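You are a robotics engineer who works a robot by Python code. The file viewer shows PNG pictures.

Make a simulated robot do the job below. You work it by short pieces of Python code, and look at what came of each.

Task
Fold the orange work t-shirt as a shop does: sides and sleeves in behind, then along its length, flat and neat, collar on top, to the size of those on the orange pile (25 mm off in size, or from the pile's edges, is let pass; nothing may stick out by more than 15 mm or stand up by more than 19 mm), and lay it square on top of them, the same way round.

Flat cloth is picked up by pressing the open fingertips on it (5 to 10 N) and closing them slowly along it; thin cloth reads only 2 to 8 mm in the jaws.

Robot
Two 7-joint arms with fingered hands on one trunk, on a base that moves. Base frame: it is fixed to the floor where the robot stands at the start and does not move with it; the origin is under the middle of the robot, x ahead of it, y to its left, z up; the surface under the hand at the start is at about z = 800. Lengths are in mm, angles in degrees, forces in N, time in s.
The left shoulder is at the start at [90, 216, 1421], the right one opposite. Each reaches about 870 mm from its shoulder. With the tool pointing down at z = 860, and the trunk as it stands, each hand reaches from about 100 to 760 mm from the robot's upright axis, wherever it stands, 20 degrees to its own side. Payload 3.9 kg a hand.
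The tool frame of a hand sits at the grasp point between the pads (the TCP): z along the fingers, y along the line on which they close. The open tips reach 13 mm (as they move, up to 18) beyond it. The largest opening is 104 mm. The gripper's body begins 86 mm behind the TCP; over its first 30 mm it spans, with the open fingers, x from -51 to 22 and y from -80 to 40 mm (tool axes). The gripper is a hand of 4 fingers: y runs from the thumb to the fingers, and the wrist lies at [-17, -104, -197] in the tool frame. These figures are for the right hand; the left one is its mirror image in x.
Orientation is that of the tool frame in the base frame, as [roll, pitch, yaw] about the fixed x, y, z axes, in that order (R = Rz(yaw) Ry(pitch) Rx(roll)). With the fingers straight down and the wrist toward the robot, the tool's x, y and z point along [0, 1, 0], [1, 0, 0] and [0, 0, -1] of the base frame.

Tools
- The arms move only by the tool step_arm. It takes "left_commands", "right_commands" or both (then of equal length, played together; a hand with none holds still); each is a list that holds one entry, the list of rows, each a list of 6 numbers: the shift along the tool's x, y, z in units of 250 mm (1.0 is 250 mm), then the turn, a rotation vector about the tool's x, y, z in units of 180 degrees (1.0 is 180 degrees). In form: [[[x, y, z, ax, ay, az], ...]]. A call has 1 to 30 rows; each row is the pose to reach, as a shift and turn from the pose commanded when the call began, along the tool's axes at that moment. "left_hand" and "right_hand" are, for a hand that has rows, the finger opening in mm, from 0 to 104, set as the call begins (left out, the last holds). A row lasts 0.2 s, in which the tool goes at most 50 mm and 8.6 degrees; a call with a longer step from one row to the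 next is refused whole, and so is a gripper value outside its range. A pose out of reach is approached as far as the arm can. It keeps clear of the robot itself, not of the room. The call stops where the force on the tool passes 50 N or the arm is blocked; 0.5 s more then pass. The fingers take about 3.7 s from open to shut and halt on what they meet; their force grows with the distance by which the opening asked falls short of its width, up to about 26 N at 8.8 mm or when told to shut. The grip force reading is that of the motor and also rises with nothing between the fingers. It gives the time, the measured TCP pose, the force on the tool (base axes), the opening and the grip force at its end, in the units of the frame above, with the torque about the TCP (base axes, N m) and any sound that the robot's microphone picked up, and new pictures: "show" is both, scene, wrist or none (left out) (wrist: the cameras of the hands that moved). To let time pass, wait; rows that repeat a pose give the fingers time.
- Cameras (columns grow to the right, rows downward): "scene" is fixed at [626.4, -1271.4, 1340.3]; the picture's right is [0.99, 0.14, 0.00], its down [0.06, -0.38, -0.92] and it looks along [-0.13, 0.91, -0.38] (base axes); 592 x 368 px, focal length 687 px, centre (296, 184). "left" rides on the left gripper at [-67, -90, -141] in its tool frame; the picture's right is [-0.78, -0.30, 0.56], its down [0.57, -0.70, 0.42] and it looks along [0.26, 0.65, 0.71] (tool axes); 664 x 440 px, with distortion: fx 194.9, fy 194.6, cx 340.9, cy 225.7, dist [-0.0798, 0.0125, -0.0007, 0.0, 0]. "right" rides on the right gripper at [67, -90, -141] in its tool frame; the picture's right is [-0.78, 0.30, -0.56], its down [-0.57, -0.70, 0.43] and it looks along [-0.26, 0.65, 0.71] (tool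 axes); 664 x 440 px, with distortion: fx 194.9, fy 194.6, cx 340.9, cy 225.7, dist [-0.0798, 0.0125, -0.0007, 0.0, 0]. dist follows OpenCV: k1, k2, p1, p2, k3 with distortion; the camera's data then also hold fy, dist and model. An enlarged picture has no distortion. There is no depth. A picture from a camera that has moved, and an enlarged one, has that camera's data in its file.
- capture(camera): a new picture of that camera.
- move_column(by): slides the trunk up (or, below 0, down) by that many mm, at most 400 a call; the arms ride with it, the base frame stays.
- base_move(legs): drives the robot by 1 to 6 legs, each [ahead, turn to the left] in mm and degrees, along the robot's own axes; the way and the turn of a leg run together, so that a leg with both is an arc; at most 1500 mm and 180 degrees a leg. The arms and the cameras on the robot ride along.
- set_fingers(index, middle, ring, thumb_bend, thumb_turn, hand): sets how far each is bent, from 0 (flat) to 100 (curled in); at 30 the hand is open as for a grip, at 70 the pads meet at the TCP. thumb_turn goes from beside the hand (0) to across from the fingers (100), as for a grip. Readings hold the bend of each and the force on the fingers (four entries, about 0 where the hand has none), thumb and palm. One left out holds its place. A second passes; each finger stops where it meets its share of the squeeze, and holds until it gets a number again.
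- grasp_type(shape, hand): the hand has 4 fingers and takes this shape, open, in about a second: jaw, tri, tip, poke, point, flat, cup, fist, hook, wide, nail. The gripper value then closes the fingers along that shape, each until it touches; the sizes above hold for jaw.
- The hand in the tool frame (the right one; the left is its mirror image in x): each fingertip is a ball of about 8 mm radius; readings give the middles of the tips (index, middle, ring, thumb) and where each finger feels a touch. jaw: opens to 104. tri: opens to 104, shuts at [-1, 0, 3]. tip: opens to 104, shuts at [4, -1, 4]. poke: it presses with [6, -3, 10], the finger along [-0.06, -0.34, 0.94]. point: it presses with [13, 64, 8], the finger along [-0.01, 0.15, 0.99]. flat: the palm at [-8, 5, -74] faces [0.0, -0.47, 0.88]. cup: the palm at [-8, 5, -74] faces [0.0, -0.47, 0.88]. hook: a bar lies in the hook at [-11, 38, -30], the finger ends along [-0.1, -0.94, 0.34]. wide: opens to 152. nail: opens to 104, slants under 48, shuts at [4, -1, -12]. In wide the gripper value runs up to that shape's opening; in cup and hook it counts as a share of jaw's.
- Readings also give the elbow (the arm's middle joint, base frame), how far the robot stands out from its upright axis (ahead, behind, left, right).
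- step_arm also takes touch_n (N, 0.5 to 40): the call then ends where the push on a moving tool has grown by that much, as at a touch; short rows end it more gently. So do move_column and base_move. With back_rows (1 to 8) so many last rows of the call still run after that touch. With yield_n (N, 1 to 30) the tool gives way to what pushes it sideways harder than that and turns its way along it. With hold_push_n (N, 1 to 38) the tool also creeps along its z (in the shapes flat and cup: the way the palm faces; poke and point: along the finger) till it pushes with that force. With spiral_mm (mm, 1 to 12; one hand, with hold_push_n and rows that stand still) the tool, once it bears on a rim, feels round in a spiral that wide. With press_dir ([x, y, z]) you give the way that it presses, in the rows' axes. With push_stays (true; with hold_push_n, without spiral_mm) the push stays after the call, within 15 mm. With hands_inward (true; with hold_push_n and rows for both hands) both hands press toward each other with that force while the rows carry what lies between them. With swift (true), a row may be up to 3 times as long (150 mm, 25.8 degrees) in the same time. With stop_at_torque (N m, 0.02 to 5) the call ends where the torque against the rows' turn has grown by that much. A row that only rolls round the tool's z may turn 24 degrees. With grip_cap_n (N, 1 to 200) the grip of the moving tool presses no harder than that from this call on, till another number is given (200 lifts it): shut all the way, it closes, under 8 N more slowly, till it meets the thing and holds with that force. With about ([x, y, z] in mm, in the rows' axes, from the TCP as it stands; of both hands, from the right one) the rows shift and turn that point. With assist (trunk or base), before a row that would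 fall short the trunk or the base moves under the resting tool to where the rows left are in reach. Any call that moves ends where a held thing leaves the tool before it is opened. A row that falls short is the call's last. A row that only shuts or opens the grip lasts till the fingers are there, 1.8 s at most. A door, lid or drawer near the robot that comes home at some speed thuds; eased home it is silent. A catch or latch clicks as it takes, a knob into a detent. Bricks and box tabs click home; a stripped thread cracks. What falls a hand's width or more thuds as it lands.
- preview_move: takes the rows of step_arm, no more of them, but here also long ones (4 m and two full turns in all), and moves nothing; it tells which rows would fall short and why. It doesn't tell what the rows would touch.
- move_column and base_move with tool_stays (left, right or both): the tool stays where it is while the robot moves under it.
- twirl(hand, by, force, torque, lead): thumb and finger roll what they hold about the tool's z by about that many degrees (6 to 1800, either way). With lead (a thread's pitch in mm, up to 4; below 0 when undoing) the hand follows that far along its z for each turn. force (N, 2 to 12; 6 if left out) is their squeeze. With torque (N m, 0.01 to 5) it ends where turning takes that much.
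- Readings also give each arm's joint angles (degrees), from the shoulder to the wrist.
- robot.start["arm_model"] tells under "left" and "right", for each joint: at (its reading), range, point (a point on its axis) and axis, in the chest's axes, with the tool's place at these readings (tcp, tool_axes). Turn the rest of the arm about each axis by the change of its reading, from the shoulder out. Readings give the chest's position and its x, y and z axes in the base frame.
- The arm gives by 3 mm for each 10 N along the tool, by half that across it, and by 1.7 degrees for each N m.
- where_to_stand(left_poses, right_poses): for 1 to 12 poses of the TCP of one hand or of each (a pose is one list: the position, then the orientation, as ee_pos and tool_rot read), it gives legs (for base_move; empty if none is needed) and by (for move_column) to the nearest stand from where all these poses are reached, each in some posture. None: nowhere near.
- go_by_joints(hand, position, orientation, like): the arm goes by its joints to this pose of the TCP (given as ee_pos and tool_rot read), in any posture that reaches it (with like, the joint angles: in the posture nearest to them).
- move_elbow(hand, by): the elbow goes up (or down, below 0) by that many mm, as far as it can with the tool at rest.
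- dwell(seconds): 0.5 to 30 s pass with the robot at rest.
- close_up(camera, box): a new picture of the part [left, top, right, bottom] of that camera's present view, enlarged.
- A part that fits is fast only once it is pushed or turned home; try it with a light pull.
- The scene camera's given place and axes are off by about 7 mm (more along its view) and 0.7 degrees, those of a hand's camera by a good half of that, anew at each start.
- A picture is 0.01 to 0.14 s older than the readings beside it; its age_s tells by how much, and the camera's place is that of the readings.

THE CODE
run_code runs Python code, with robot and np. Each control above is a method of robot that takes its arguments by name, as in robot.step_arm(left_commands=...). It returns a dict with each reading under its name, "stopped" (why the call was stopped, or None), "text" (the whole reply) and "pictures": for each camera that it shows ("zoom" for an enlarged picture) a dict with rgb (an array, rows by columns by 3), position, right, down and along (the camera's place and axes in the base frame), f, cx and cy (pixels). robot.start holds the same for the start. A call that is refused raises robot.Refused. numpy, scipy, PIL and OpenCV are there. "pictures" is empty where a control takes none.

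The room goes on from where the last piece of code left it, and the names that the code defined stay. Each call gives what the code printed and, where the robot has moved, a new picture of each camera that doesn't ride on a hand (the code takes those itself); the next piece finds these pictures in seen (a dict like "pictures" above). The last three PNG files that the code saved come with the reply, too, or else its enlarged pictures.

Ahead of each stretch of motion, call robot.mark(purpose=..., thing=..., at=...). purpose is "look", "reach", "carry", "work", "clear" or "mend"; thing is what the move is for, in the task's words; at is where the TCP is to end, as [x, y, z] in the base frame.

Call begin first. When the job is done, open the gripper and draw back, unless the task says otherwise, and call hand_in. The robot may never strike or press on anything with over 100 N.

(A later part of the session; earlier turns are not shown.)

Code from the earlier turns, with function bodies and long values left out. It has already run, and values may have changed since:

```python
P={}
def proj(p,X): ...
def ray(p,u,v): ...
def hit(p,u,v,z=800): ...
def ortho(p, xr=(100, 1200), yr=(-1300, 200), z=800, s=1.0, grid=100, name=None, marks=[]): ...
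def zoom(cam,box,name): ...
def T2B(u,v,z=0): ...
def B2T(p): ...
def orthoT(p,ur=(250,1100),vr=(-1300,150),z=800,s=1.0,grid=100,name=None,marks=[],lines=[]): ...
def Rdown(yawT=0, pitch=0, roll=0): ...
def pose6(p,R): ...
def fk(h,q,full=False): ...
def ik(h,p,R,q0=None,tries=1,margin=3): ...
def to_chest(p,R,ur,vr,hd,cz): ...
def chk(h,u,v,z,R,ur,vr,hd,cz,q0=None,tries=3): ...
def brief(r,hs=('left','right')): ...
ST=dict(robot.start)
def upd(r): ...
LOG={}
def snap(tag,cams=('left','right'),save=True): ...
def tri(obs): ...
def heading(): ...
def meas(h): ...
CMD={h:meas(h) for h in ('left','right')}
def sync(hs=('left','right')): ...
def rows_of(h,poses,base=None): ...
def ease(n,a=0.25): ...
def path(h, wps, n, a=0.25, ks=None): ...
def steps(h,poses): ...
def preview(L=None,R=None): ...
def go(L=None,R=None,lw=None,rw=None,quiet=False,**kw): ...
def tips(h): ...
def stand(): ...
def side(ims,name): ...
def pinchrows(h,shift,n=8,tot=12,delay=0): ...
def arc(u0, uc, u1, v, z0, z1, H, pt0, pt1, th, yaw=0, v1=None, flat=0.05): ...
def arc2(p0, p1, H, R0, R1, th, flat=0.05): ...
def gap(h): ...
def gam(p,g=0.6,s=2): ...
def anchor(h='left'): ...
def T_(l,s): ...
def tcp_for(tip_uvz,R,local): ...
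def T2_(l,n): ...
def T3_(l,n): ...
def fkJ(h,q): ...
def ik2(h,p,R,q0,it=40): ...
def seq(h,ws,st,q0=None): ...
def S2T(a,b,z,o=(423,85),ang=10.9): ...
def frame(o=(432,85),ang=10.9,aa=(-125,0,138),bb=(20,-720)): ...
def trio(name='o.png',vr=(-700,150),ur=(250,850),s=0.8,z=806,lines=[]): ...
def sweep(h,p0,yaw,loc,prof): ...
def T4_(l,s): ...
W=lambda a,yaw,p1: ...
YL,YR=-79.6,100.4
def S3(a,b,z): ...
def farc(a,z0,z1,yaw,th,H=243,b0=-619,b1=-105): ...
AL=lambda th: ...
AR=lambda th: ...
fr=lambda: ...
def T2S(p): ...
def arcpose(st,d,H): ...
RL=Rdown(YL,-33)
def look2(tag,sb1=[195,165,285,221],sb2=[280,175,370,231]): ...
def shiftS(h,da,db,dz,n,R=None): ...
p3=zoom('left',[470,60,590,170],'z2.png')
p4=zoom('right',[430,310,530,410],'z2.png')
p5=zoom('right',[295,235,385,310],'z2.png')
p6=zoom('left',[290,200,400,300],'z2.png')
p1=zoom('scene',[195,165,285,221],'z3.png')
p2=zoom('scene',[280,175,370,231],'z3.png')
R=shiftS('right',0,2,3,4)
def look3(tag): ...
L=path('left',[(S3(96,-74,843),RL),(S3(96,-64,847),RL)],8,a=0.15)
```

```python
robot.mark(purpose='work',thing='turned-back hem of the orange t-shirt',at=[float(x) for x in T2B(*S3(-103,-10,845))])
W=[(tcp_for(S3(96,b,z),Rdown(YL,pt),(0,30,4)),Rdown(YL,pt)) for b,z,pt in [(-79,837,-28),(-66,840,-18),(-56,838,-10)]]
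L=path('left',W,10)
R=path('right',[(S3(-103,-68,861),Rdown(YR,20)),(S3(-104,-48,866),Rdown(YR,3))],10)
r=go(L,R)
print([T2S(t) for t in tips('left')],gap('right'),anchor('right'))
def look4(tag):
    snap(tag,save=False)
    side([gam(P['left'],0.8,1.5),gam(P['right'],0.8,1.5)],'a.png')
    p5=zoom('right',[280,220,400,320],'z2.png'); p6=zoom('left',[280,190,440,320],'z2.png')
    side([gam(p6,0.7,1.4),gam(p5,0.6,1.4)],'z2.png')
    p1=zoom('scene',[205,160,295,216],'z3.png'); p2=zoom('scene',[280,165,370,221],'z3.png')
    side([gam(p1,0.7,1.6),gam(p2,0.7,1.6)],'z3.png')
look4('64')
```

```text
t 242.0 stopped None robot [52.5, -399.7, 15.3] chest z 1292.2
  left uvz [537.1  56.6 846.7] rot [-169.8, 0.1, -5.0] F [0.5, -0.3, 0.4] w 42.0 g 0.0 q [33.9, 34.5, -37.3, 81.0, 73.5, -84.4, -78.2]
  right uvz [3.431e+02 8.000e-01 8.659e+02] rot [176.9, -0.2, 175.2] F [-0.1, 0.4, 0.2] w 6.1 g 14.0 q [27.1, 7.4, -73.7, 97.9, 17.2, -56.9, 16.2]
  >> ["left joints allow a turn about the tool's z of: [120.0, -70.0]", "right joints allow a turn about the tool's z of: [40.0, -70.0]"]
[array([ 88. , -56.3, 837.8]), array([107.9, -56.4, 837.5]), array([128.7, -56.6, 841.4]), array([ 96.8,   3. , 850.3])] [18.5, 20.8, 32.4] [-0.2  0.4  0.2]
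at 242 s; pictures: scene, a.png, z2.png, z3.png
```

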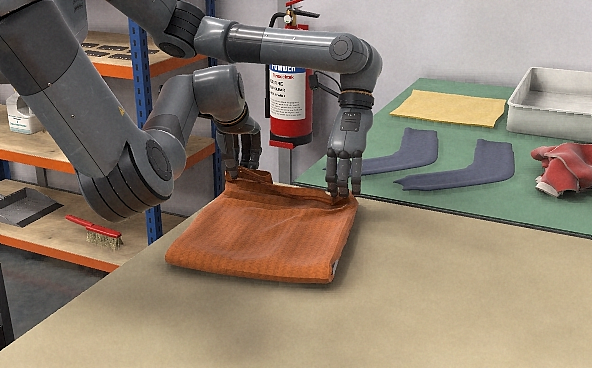

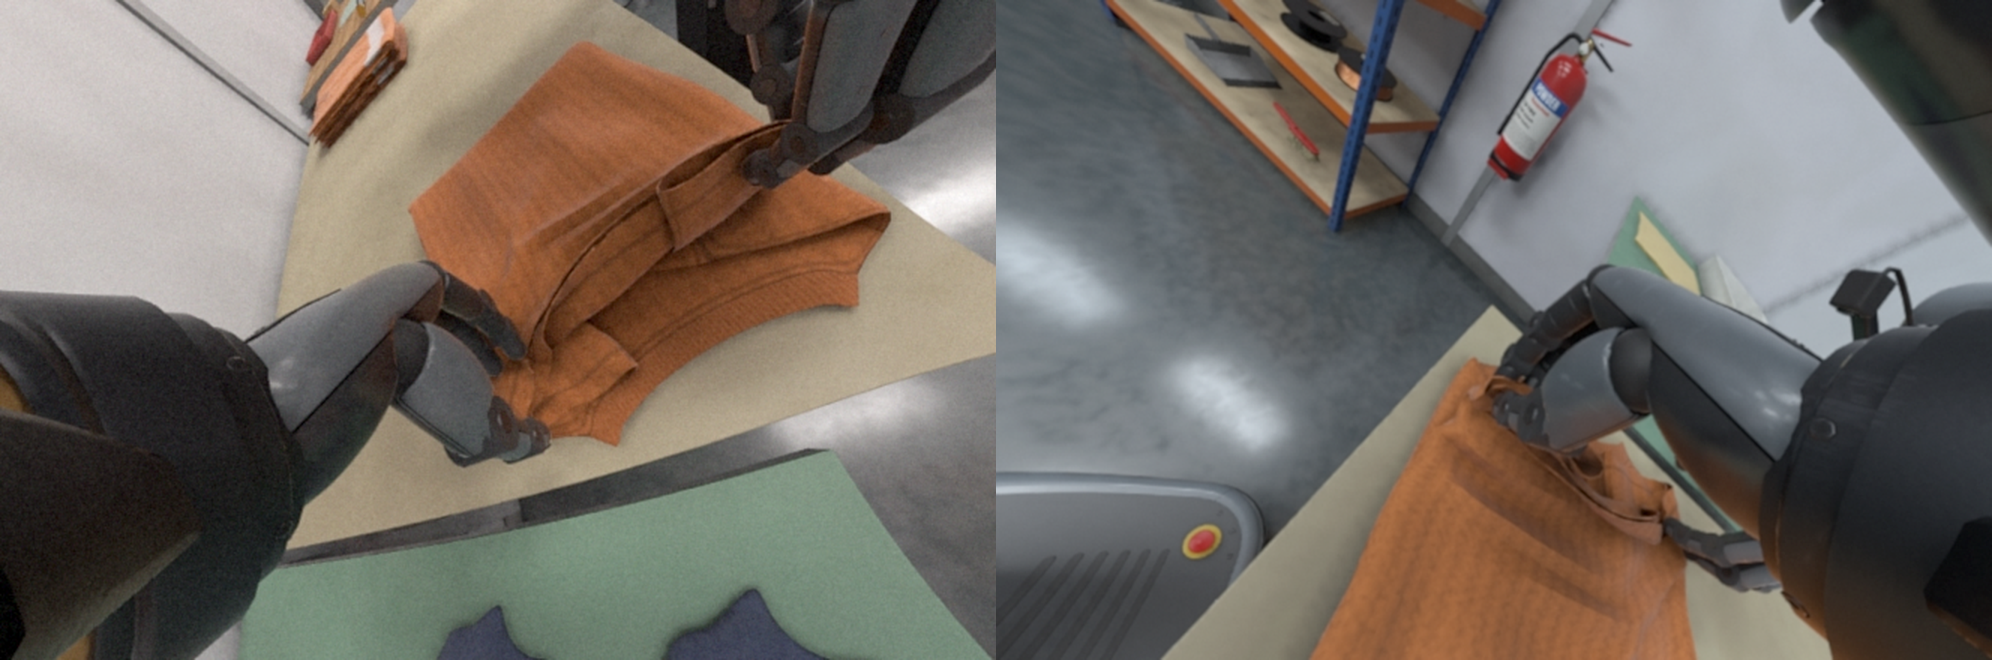

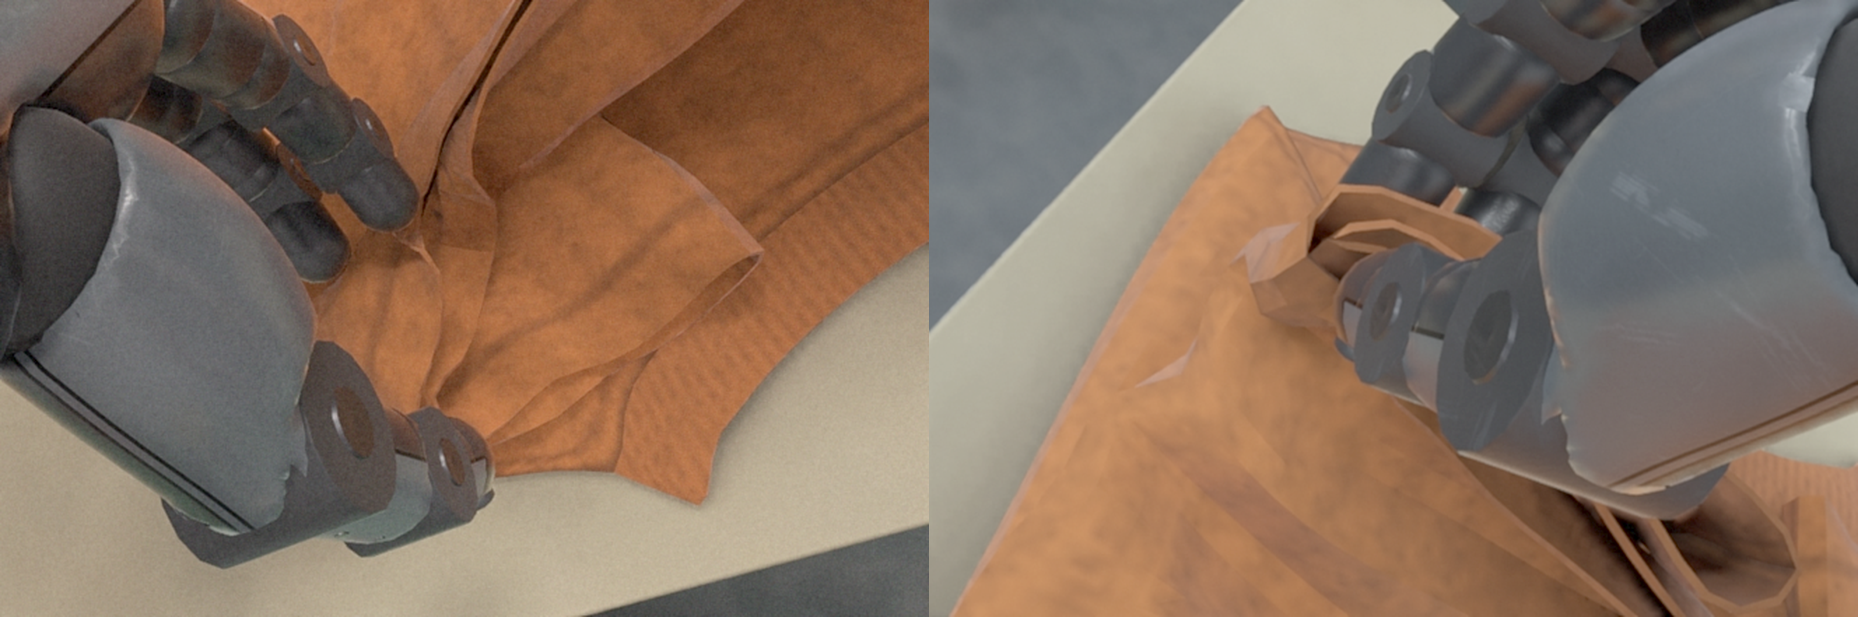

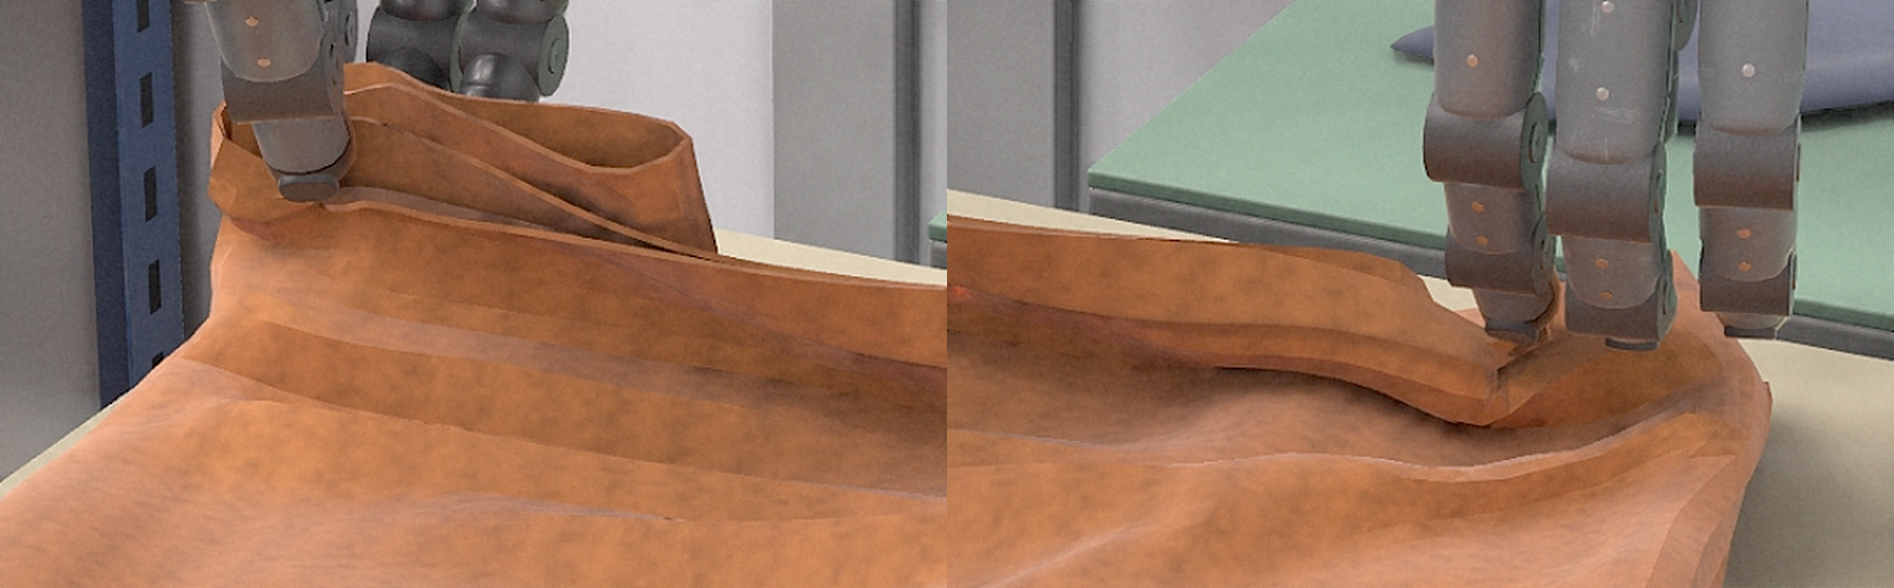

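```python
W=[(tcp_for(S3(94,b,z),Rdown(YL,pt),(0,30,4)),Rdown(YL,pt)) for b,z,pt in [(-47,831,-10),(-34,825,-11),(-20,822,-12)]]
L=path('left',W,10)
R=path('right',[(S3(-104,-26,858),Rdown(YR,-10)),(S3(-104,-10,842),Rdown(YR,-22))],10)
preview(L,R)
r=go(L,R)
print([T2S(t) for t in tips('left')],gap('right'),anchor('right'),anchor('left'))
look4('65')
```

```text
L steps [5.3 0.4]
R steps [6.2 3.3]
every row is in reach
left fingertips at the last pose, as now bent (base frame): [[522.0, -80.0, 822.0], [541.0, -81.0, 822.0], [562.0, -84.0, 826.0], [536.0, -21.0, 836.0]]
right fingertips at the last pose, as now bent (base frame): [[327.0, -43.0, 835.0], [346.0, -45.0, 835.0], [364.0, -50.0, 840.0], [332.0, -58.0, 844.0]]
t 245.3 stopped None robot [52.5, -399.7, 15.3] chest z 1292.3
  left uvz [528.3  91.4 832.4] rot [-168.3, -0.1, -5.0] F [0.5, -0.3, 0.3] w 42.0 g 0.0 q [37.0, 38.6, -42.7, 76.3, 78.3, -80.1, -82.2]
  right uvz [336.2  38.7 841.8] rot [-158.0, 0.1, 175.1] F [-1.0, 1.1, 1.0] w 5.5 g 14.1 q [52.0, -12.0, -79.4, 66.6, 42.5, -69.6, 19.8]
  >> ["left joints allow a turn about the tool's z of: [20.0, 0.0]", "right joints allow a turn about the tool's z of: [10.0, 0.0]"]
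[array([ 85.4, -20.2, 822.7]), array([105.4, -20.4, 822.5]), array([126.1, -20.6, 826.5]), array([ 94.3,  38.8, 836.8])] [19.1, 20.7, 31.8] [-1.3  0.8  1. ] [ 0.6 -0.2  0.3]
at 246 s; pictures: scene, a.png, z2.png, z3.png
```

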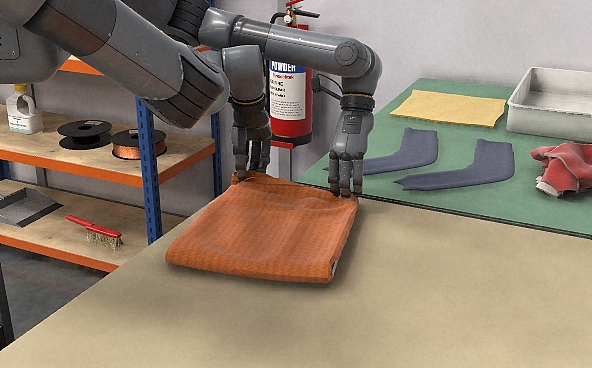

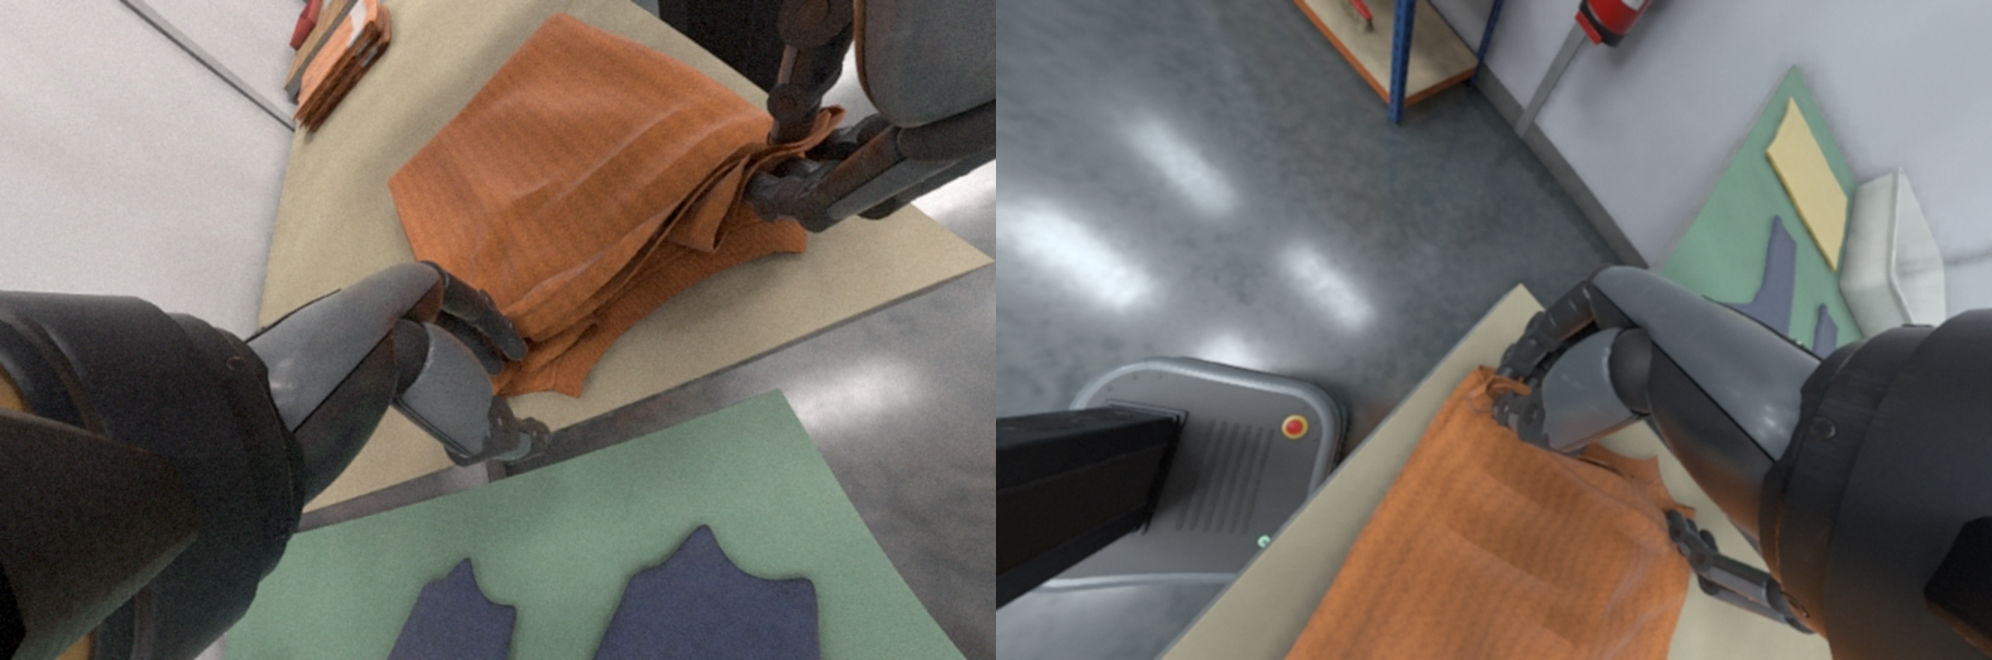

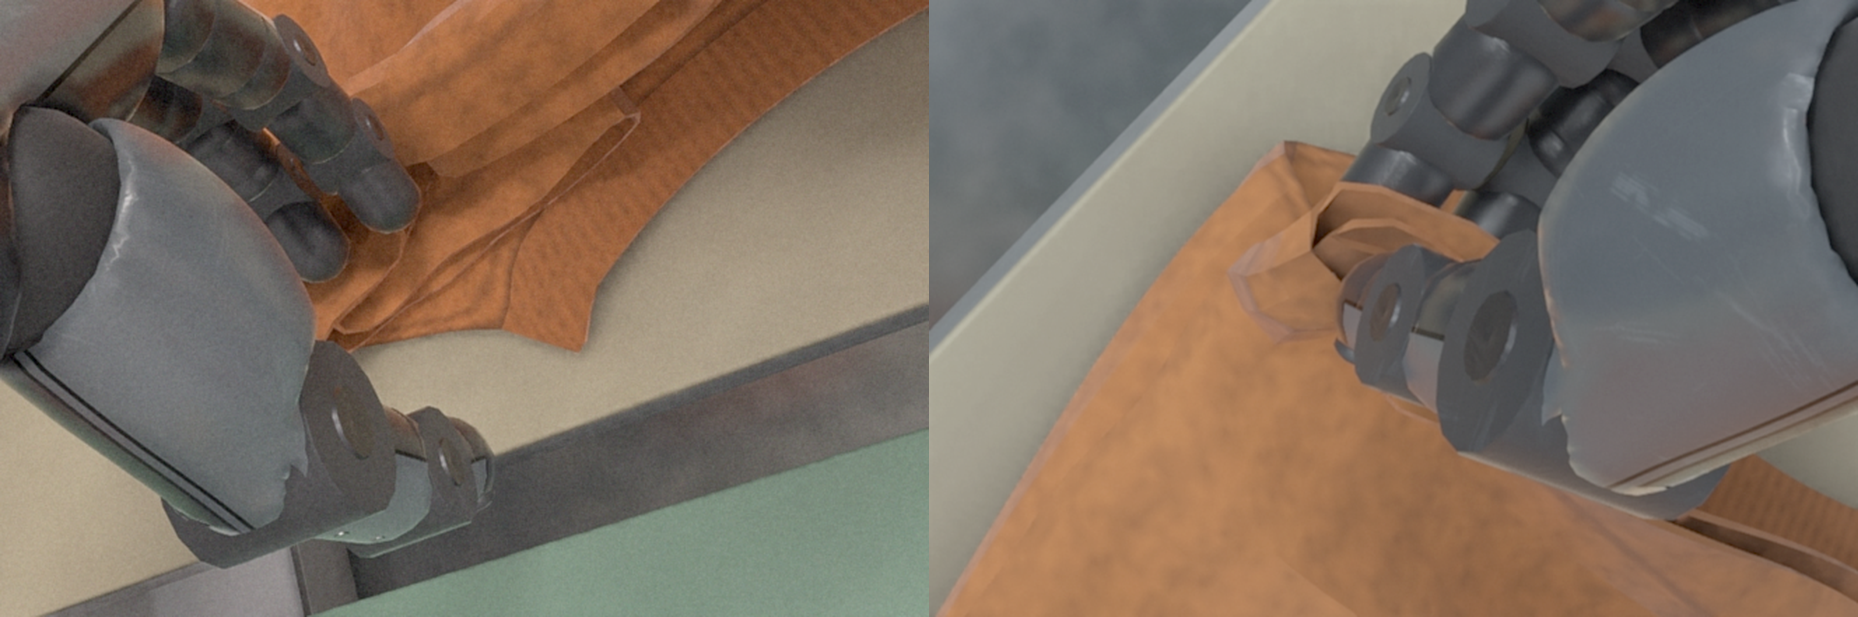

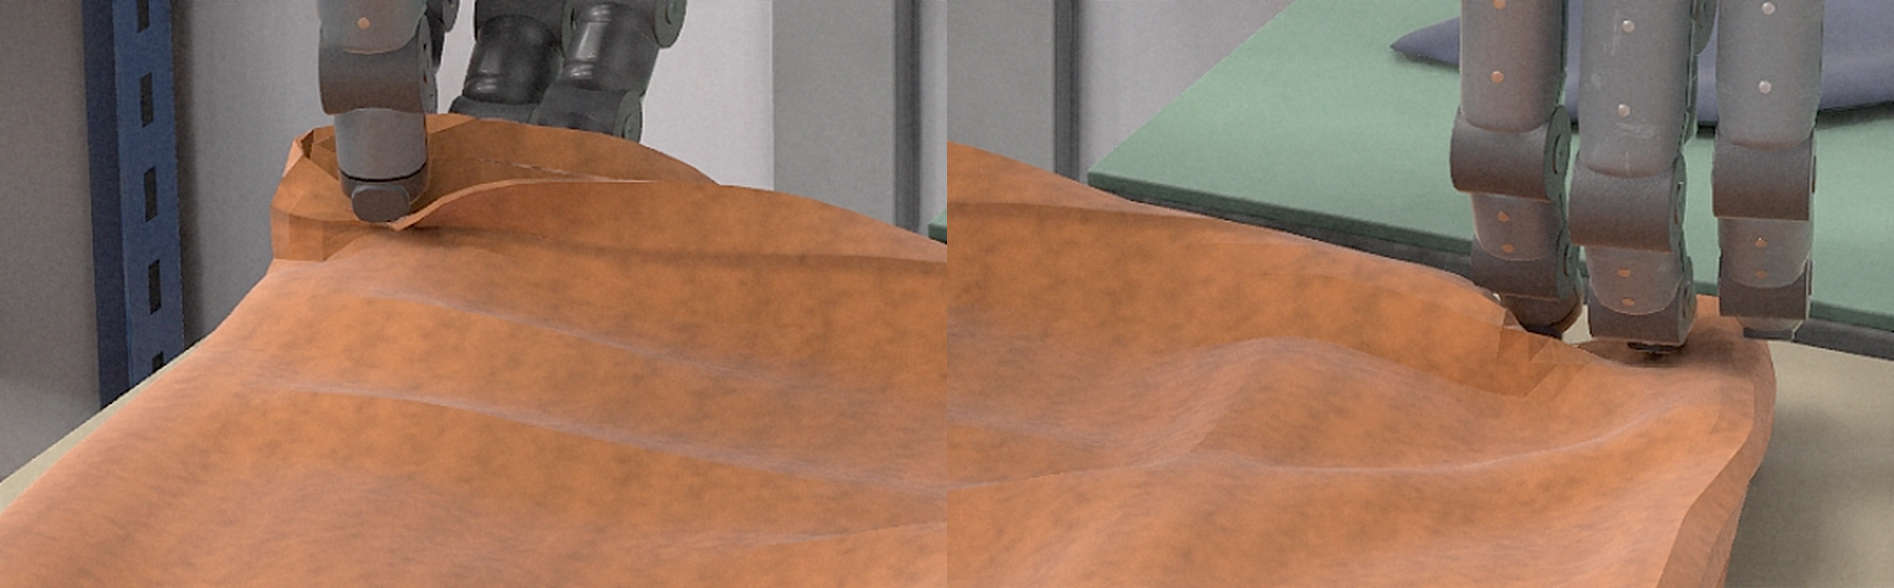

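```python
print([T2S(t) for t in tips('right')])
W=[(tcp_for(S3(92,b,z),Rdown(YL,pt),(0,30,4)),Rdown(YL,pt)) for b,z,pt in [(-17,818.5,-13),(-6,817,-15)]]
L=path('left',W,12)
W=[(tcp_for(S3(-104,b,z),Rdown(YR,pt),(0,y,3)),Rdown(YR,pt)) for b,z,pt,y in [(-16,842,-16,-16),(-9,833,-4,-24),(2,825,8,-24)]]
R=path('right',W,12,a=0.15)
preview(L,R)
```

```text
[array([-113.5,   -3.7,  834.5]), array([-92.7,  -2.2, 834.8]), array([-74.5,  -5.6, 840. ]), array([-103.8,  -17.8,  843.1])]
L steps [1.9 0.3]
R steps [4.7 2.9]
every row is in reach
left fingertips at the last pose, as now bent (base frame): [[521.0, -66.0, 817.0], [541.0, -67.0, 817.0], [562.0, -70.0, 821.0], [535.0, -8.0, 834.0]]
right fingertips at the last pose, as now bent (base frame): [[330.0, -6.0, 829.0], [349.0, -7.0, 829.0], [367.0, -14.0, 832.0], [337.0, -23.0, 829.0]]
at 246 s; pictures: scene
```

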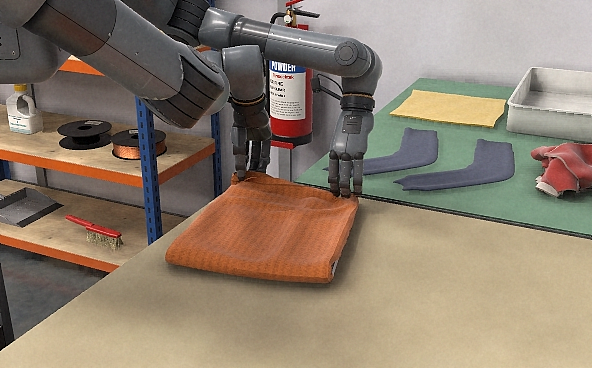

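```python
robot.mark(purpose='work',thing='hem of the orange t-shirt',at=[float(x) for x in R[-1][0]])
r=go(L,R,rw=32)
print([T2S(t) for t in tips('left')],[T2S(t) for t in tips('right')],anchor('right'),anchor('left'))
look4('67')
```

```text
t 249.2 stopped None robot [52.5, -399.7, 15.3] chest z 1292.9
  left uvz [524.3 104.3 829. ] rot [-165.1, -0.1, -5.1] F [0.2, -0.4, 0.3] w 42.0 g 0.0 q [37.0, 39.2, -43.9, 76.4, 75.8, -79.5, -81.8]
  right uvz [329.6  73.3 831.4] rot [171.9, -0.2, 175.2] F [0.0, 0.5, 0.4] w 30.9 g 0.1 q [48.8, 1.3, -91.3, 76.8, 19.0, -34.5, 41.6]
  >> ["left joints allow a turn about the tool's z of: [120.0, -60.0]", "right joints allow a turn about the tool's z of: [30.0, -20.0]"]
[array([ 83.7,  -6.2, 817.8]), array([103.7,  -6.4, 817.5]), array([124.4,  -6.9, 821.4]), array([ 92.6,  51.9, 835.1])] [array([-113.9,   48.9,  830.5]), array([-94.4,  49.8, 830.8]), array([-72.6,  49.3, 834.9]), array([-1.047e+02,  1.000e-01,  8.245e+02])] [-0.1  0.5  0.4] [ 0.3 -0.3  0.3]
at 249 s; pictures: scene, a.png, z2.png, z3.png
```

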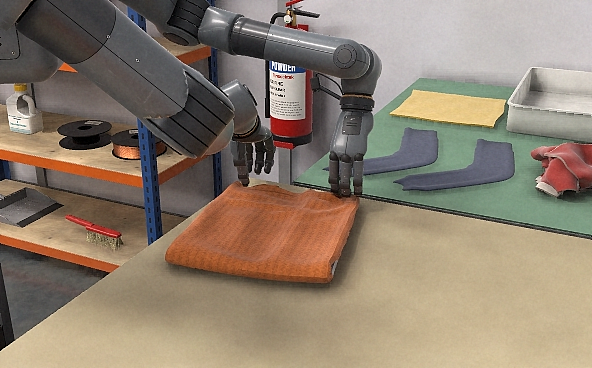

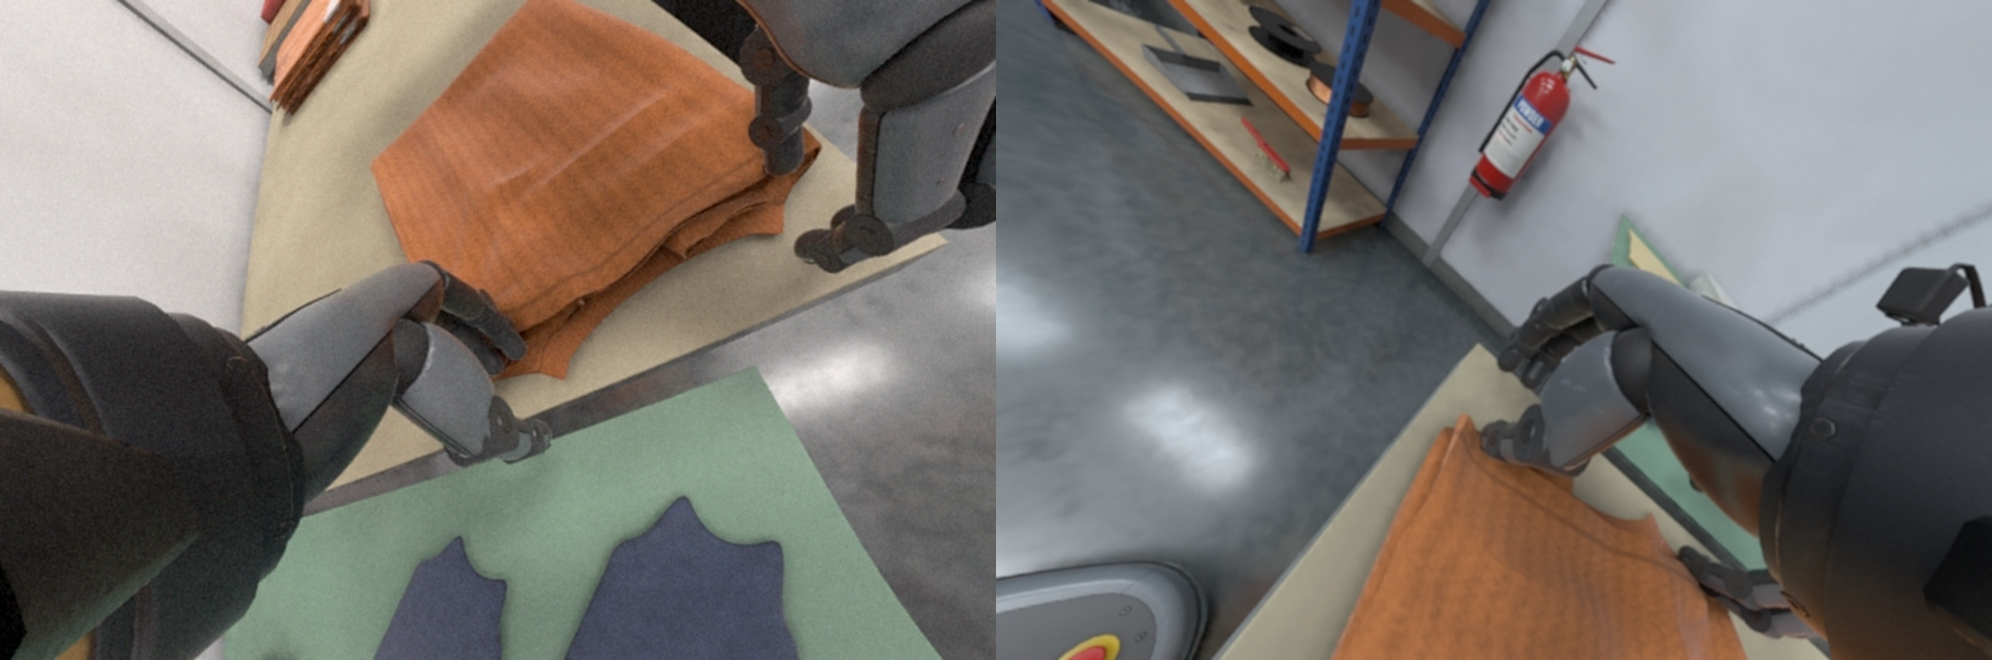

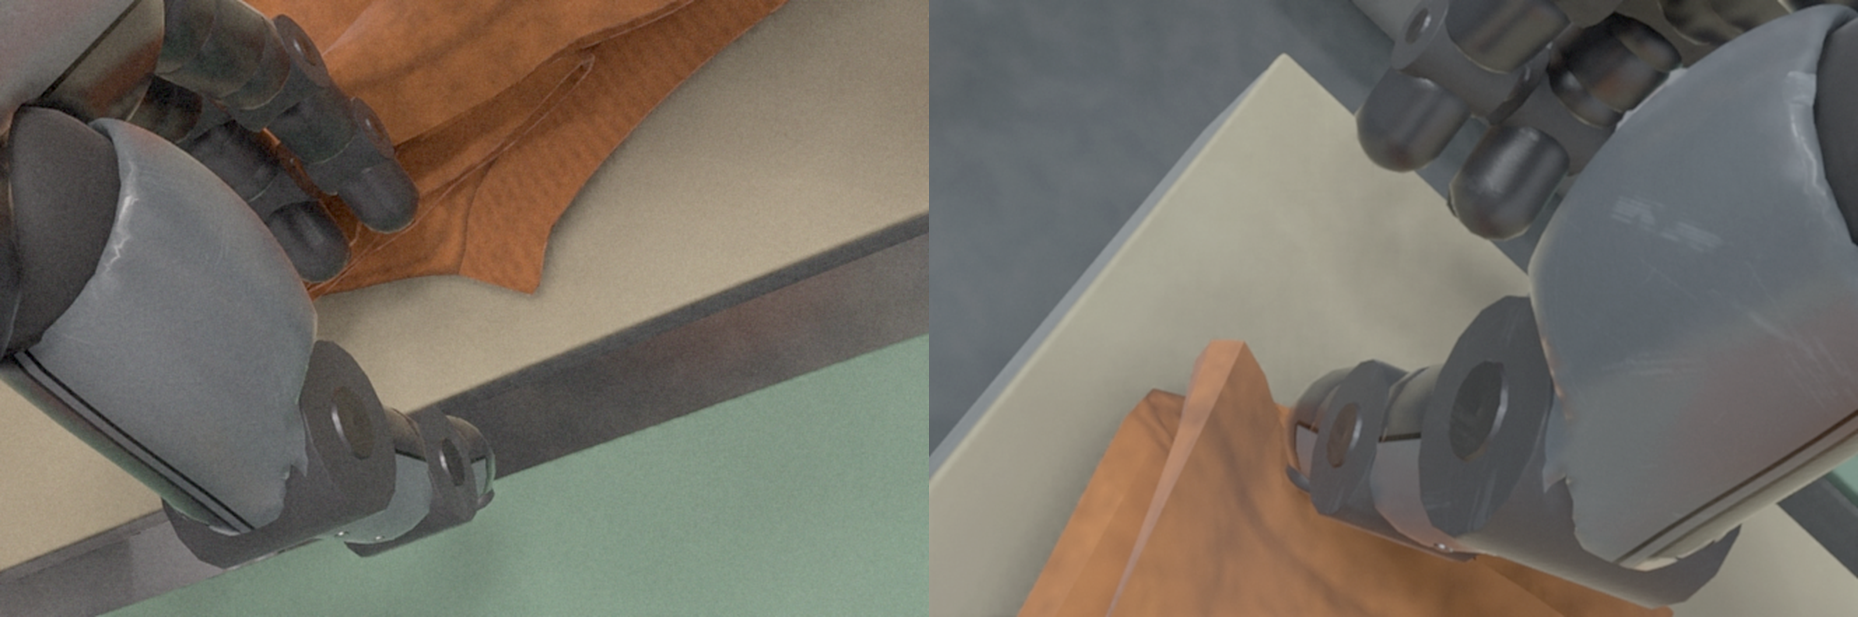

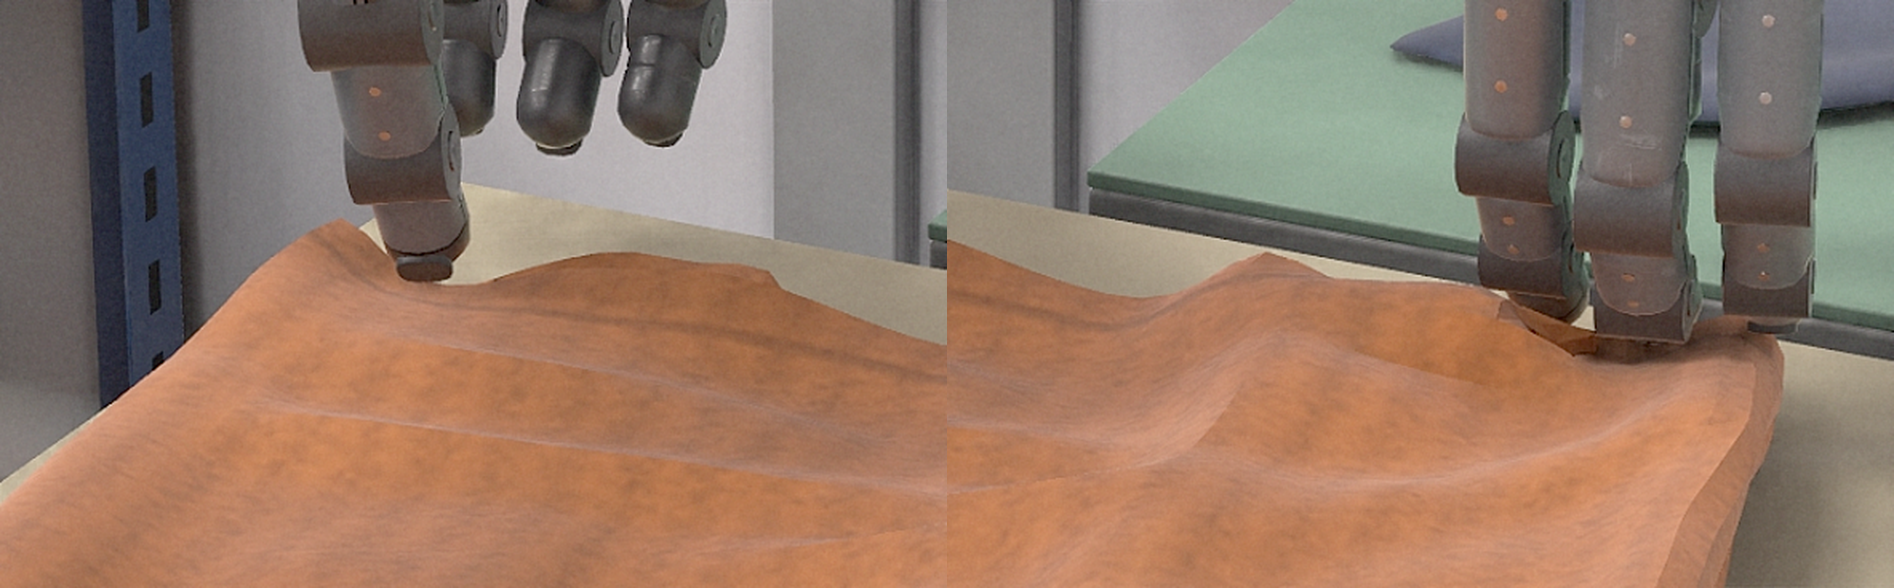

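```python
robot.mark(purpose='clear',thing='orange t-shirt',at=[float(x) for x in T2B(*S3(100,-40,930))])
L=path('left',[(S3(93,24,860),Rdown(YL,-15)),(S3(100,-40,930),Rdown(YL,-15))],8)
R=path('right',[(S3(-104,22,865),Rdown(YR,10)),(S3(-110,-60,935),Rdown(YR-25,12))],8)
preview(L,R)
r=go(L,R,lw=50,rw=50)
snap('68',save=False)
side([gam(P['left'],0.8,1.5),gam(P['right'],0.8,1.5)],'a.png')
trio('o.png',vr=(-400,150),ur=(250,750),s=1.3,z=818,lines=fr())
p=zoom('scene',[150,150,380,293],'z.png'); gam(p,0.7,2.5).save('z.png')
```

```text
L steps [24.  0.]
R steps [24.5  5.2]
every row is in reach
left fingertips at the last pose, as now bent (base frame): [[523.0, -128.0, 919.0], [543.0, -130.0, 919.0], [564.0, -133.0, 922.0], [537.0, -70.0, 935.0]]
right fingertips at the last pose, as now bent (base frame): [[328.0, -75.0, 936.0], [345.0, -85.0, 936.0], [363.0, -97.0, 940.0], [312.0, -122.0, 927.0]]
t 251.4 stopped None robot [52.5, -399.7, 15.3] chest z 1292.6
  left uvz [542.8  44.9 930.3] rot [-165.0, -0.2, -5.1] F [0.5, -0.2, 0.3] w 47.9 g 0.0 q [39.6, 42.0, -40.8, 94.2, 77.4, -87.8, -65.6]
  right uvz [338.2 -11.3 934.9] rot [168.1, -0.1, 150.1] F [0.0, 0.3, -0.1] w 49.8 g 0.0 q [36.6, 13.3, -86.4, 110.0, -6.6, -68.5, 63.3]
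  >> ["left joints allow a turn about the tool's z of: [130.0, -80.0]", "right joints allow a turn about the tool's z of: [40.0, -70.0]"]
at 251 s; pictures: scene, a.png, o.png, z.png
```

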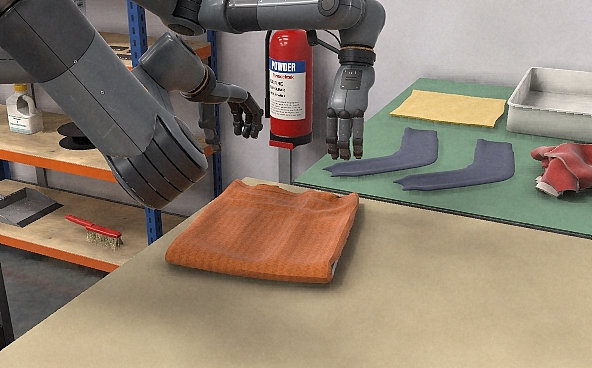

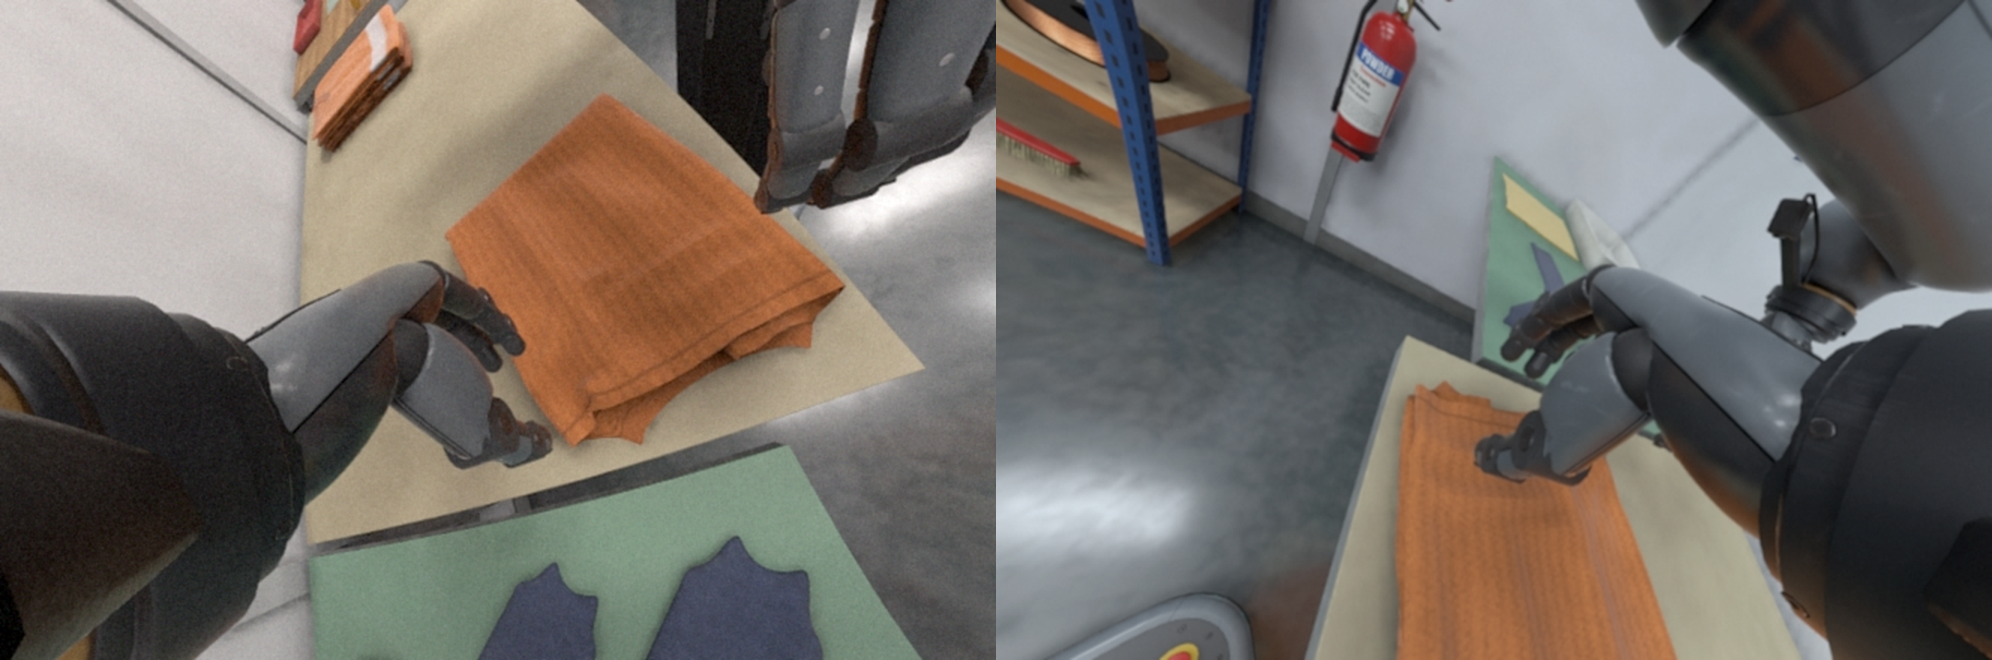

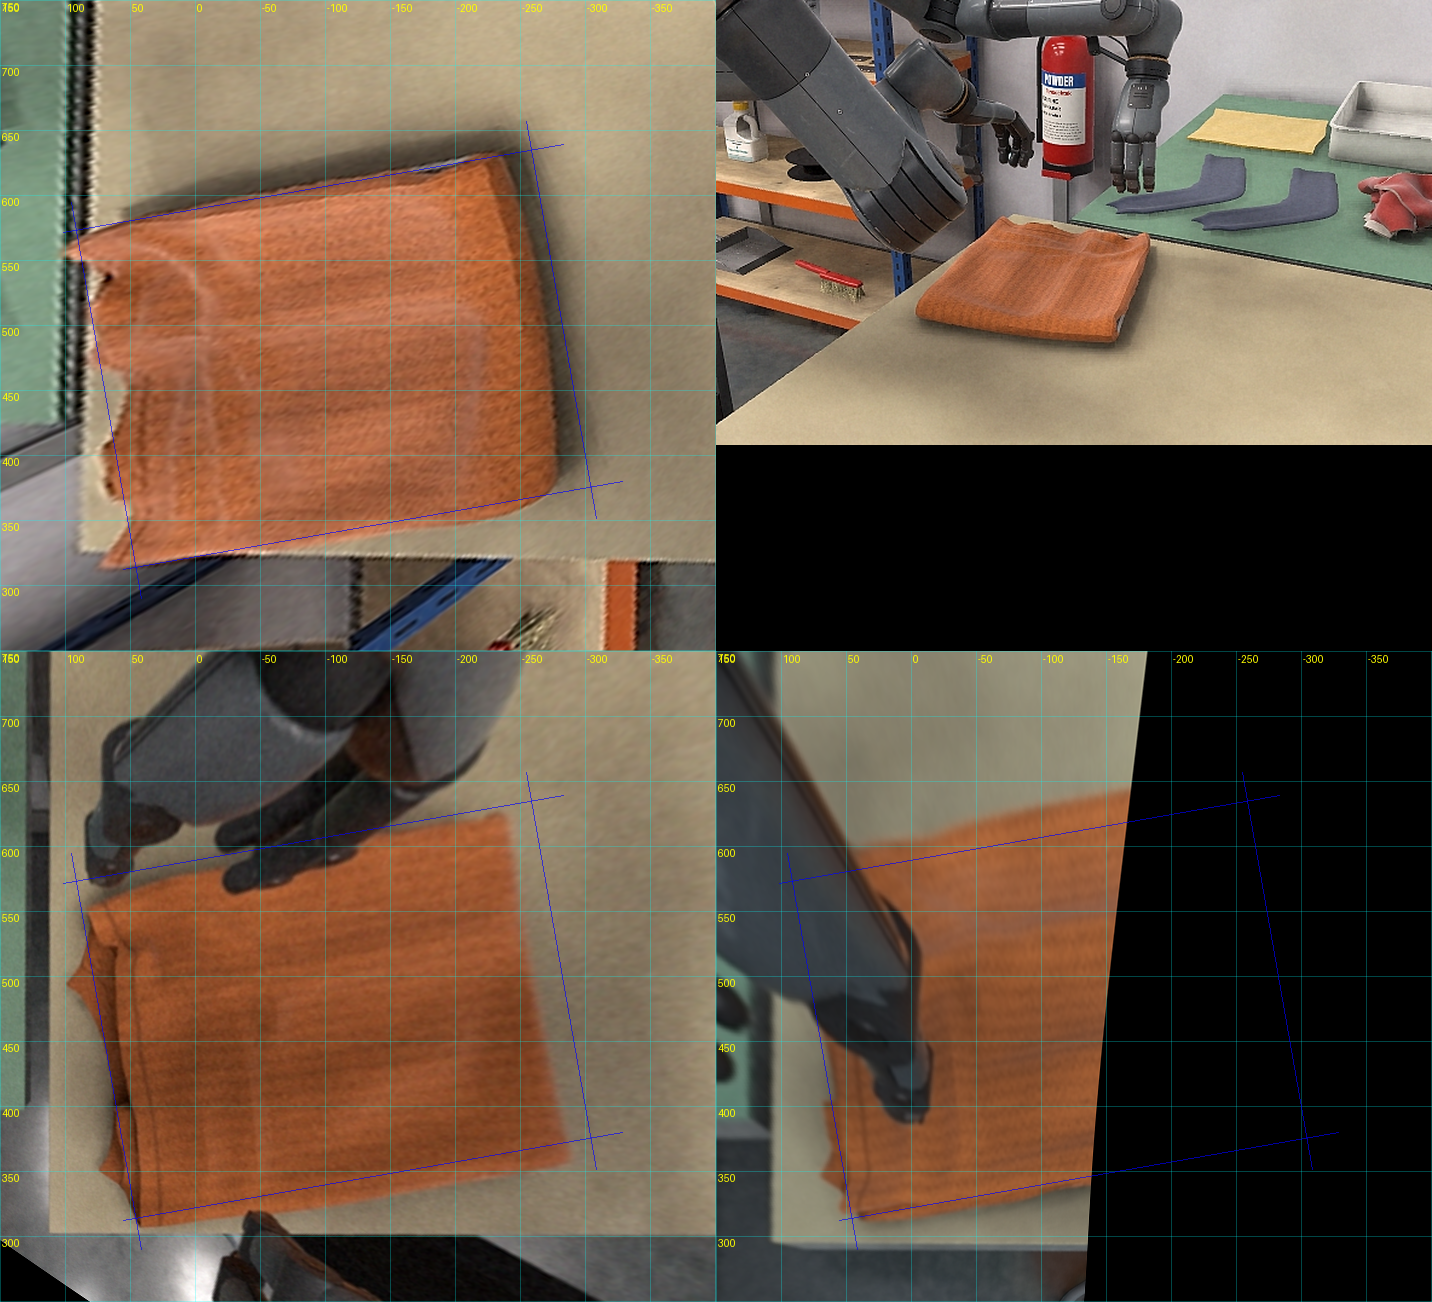

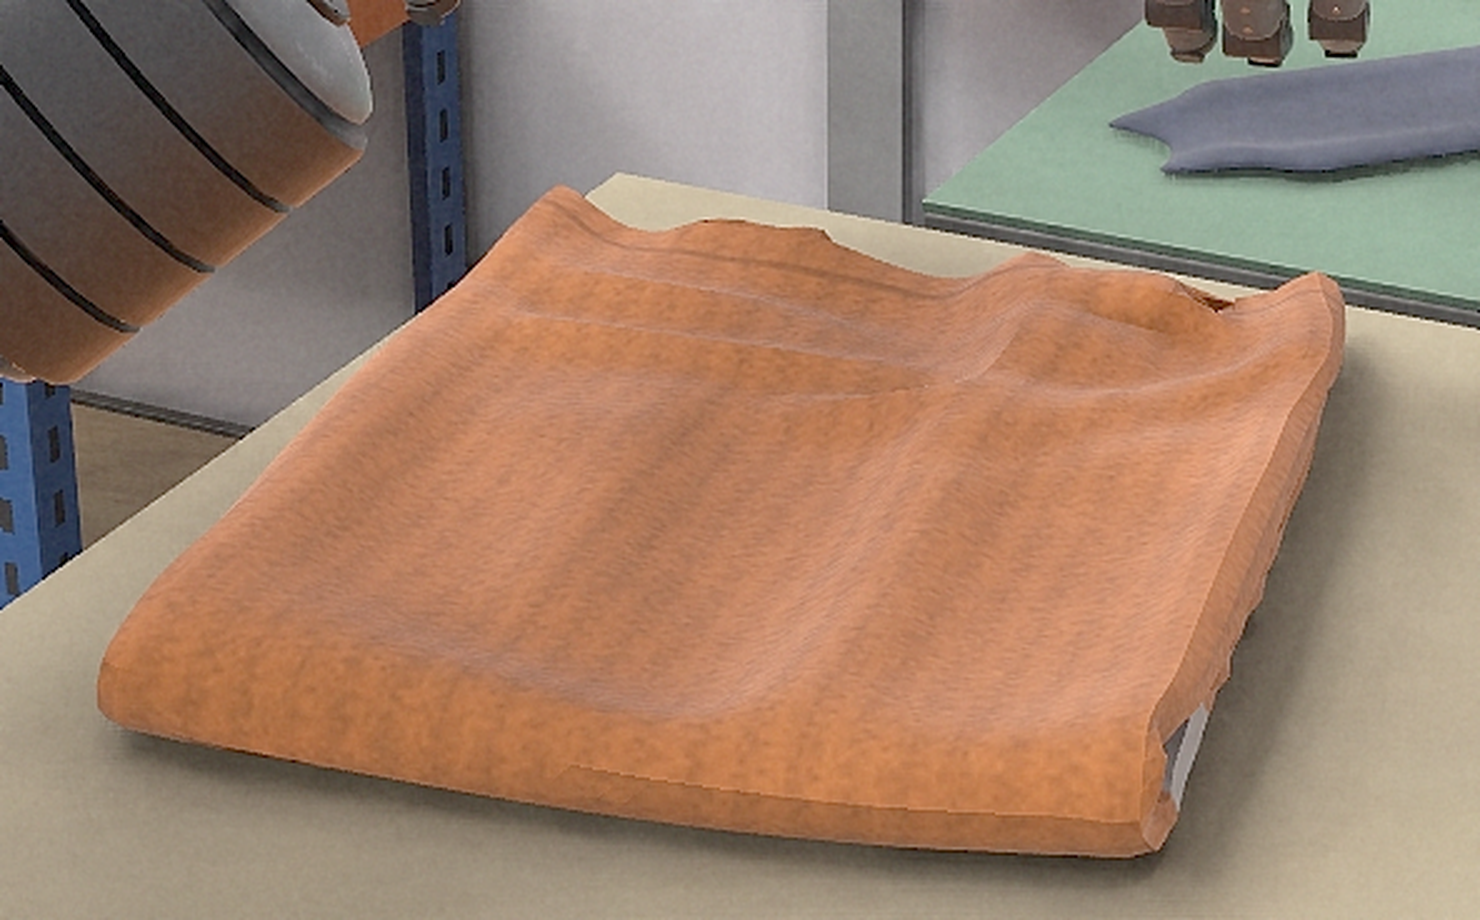

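```python
LOG['68_s']=p
p1=zoom('left',[270,50,590,310],'z1.png'); LOG['68_zl']=p1; gam(p1,0.8,2.4).save('z1.png')
p2=zoom('right',[240,230,400,340],'z2.png'); LOG['68_zr']=p2; gam(p2,0.7,2).save('z2.png')
p3=zoom('left',[190,0,300,110],'z3.png'); LOG['68_pile']=p3; gam(p3,0.8,2).save('z3.png')
```

```text
at 251 s; pictures: z1.png, z2.png, z3.png
```

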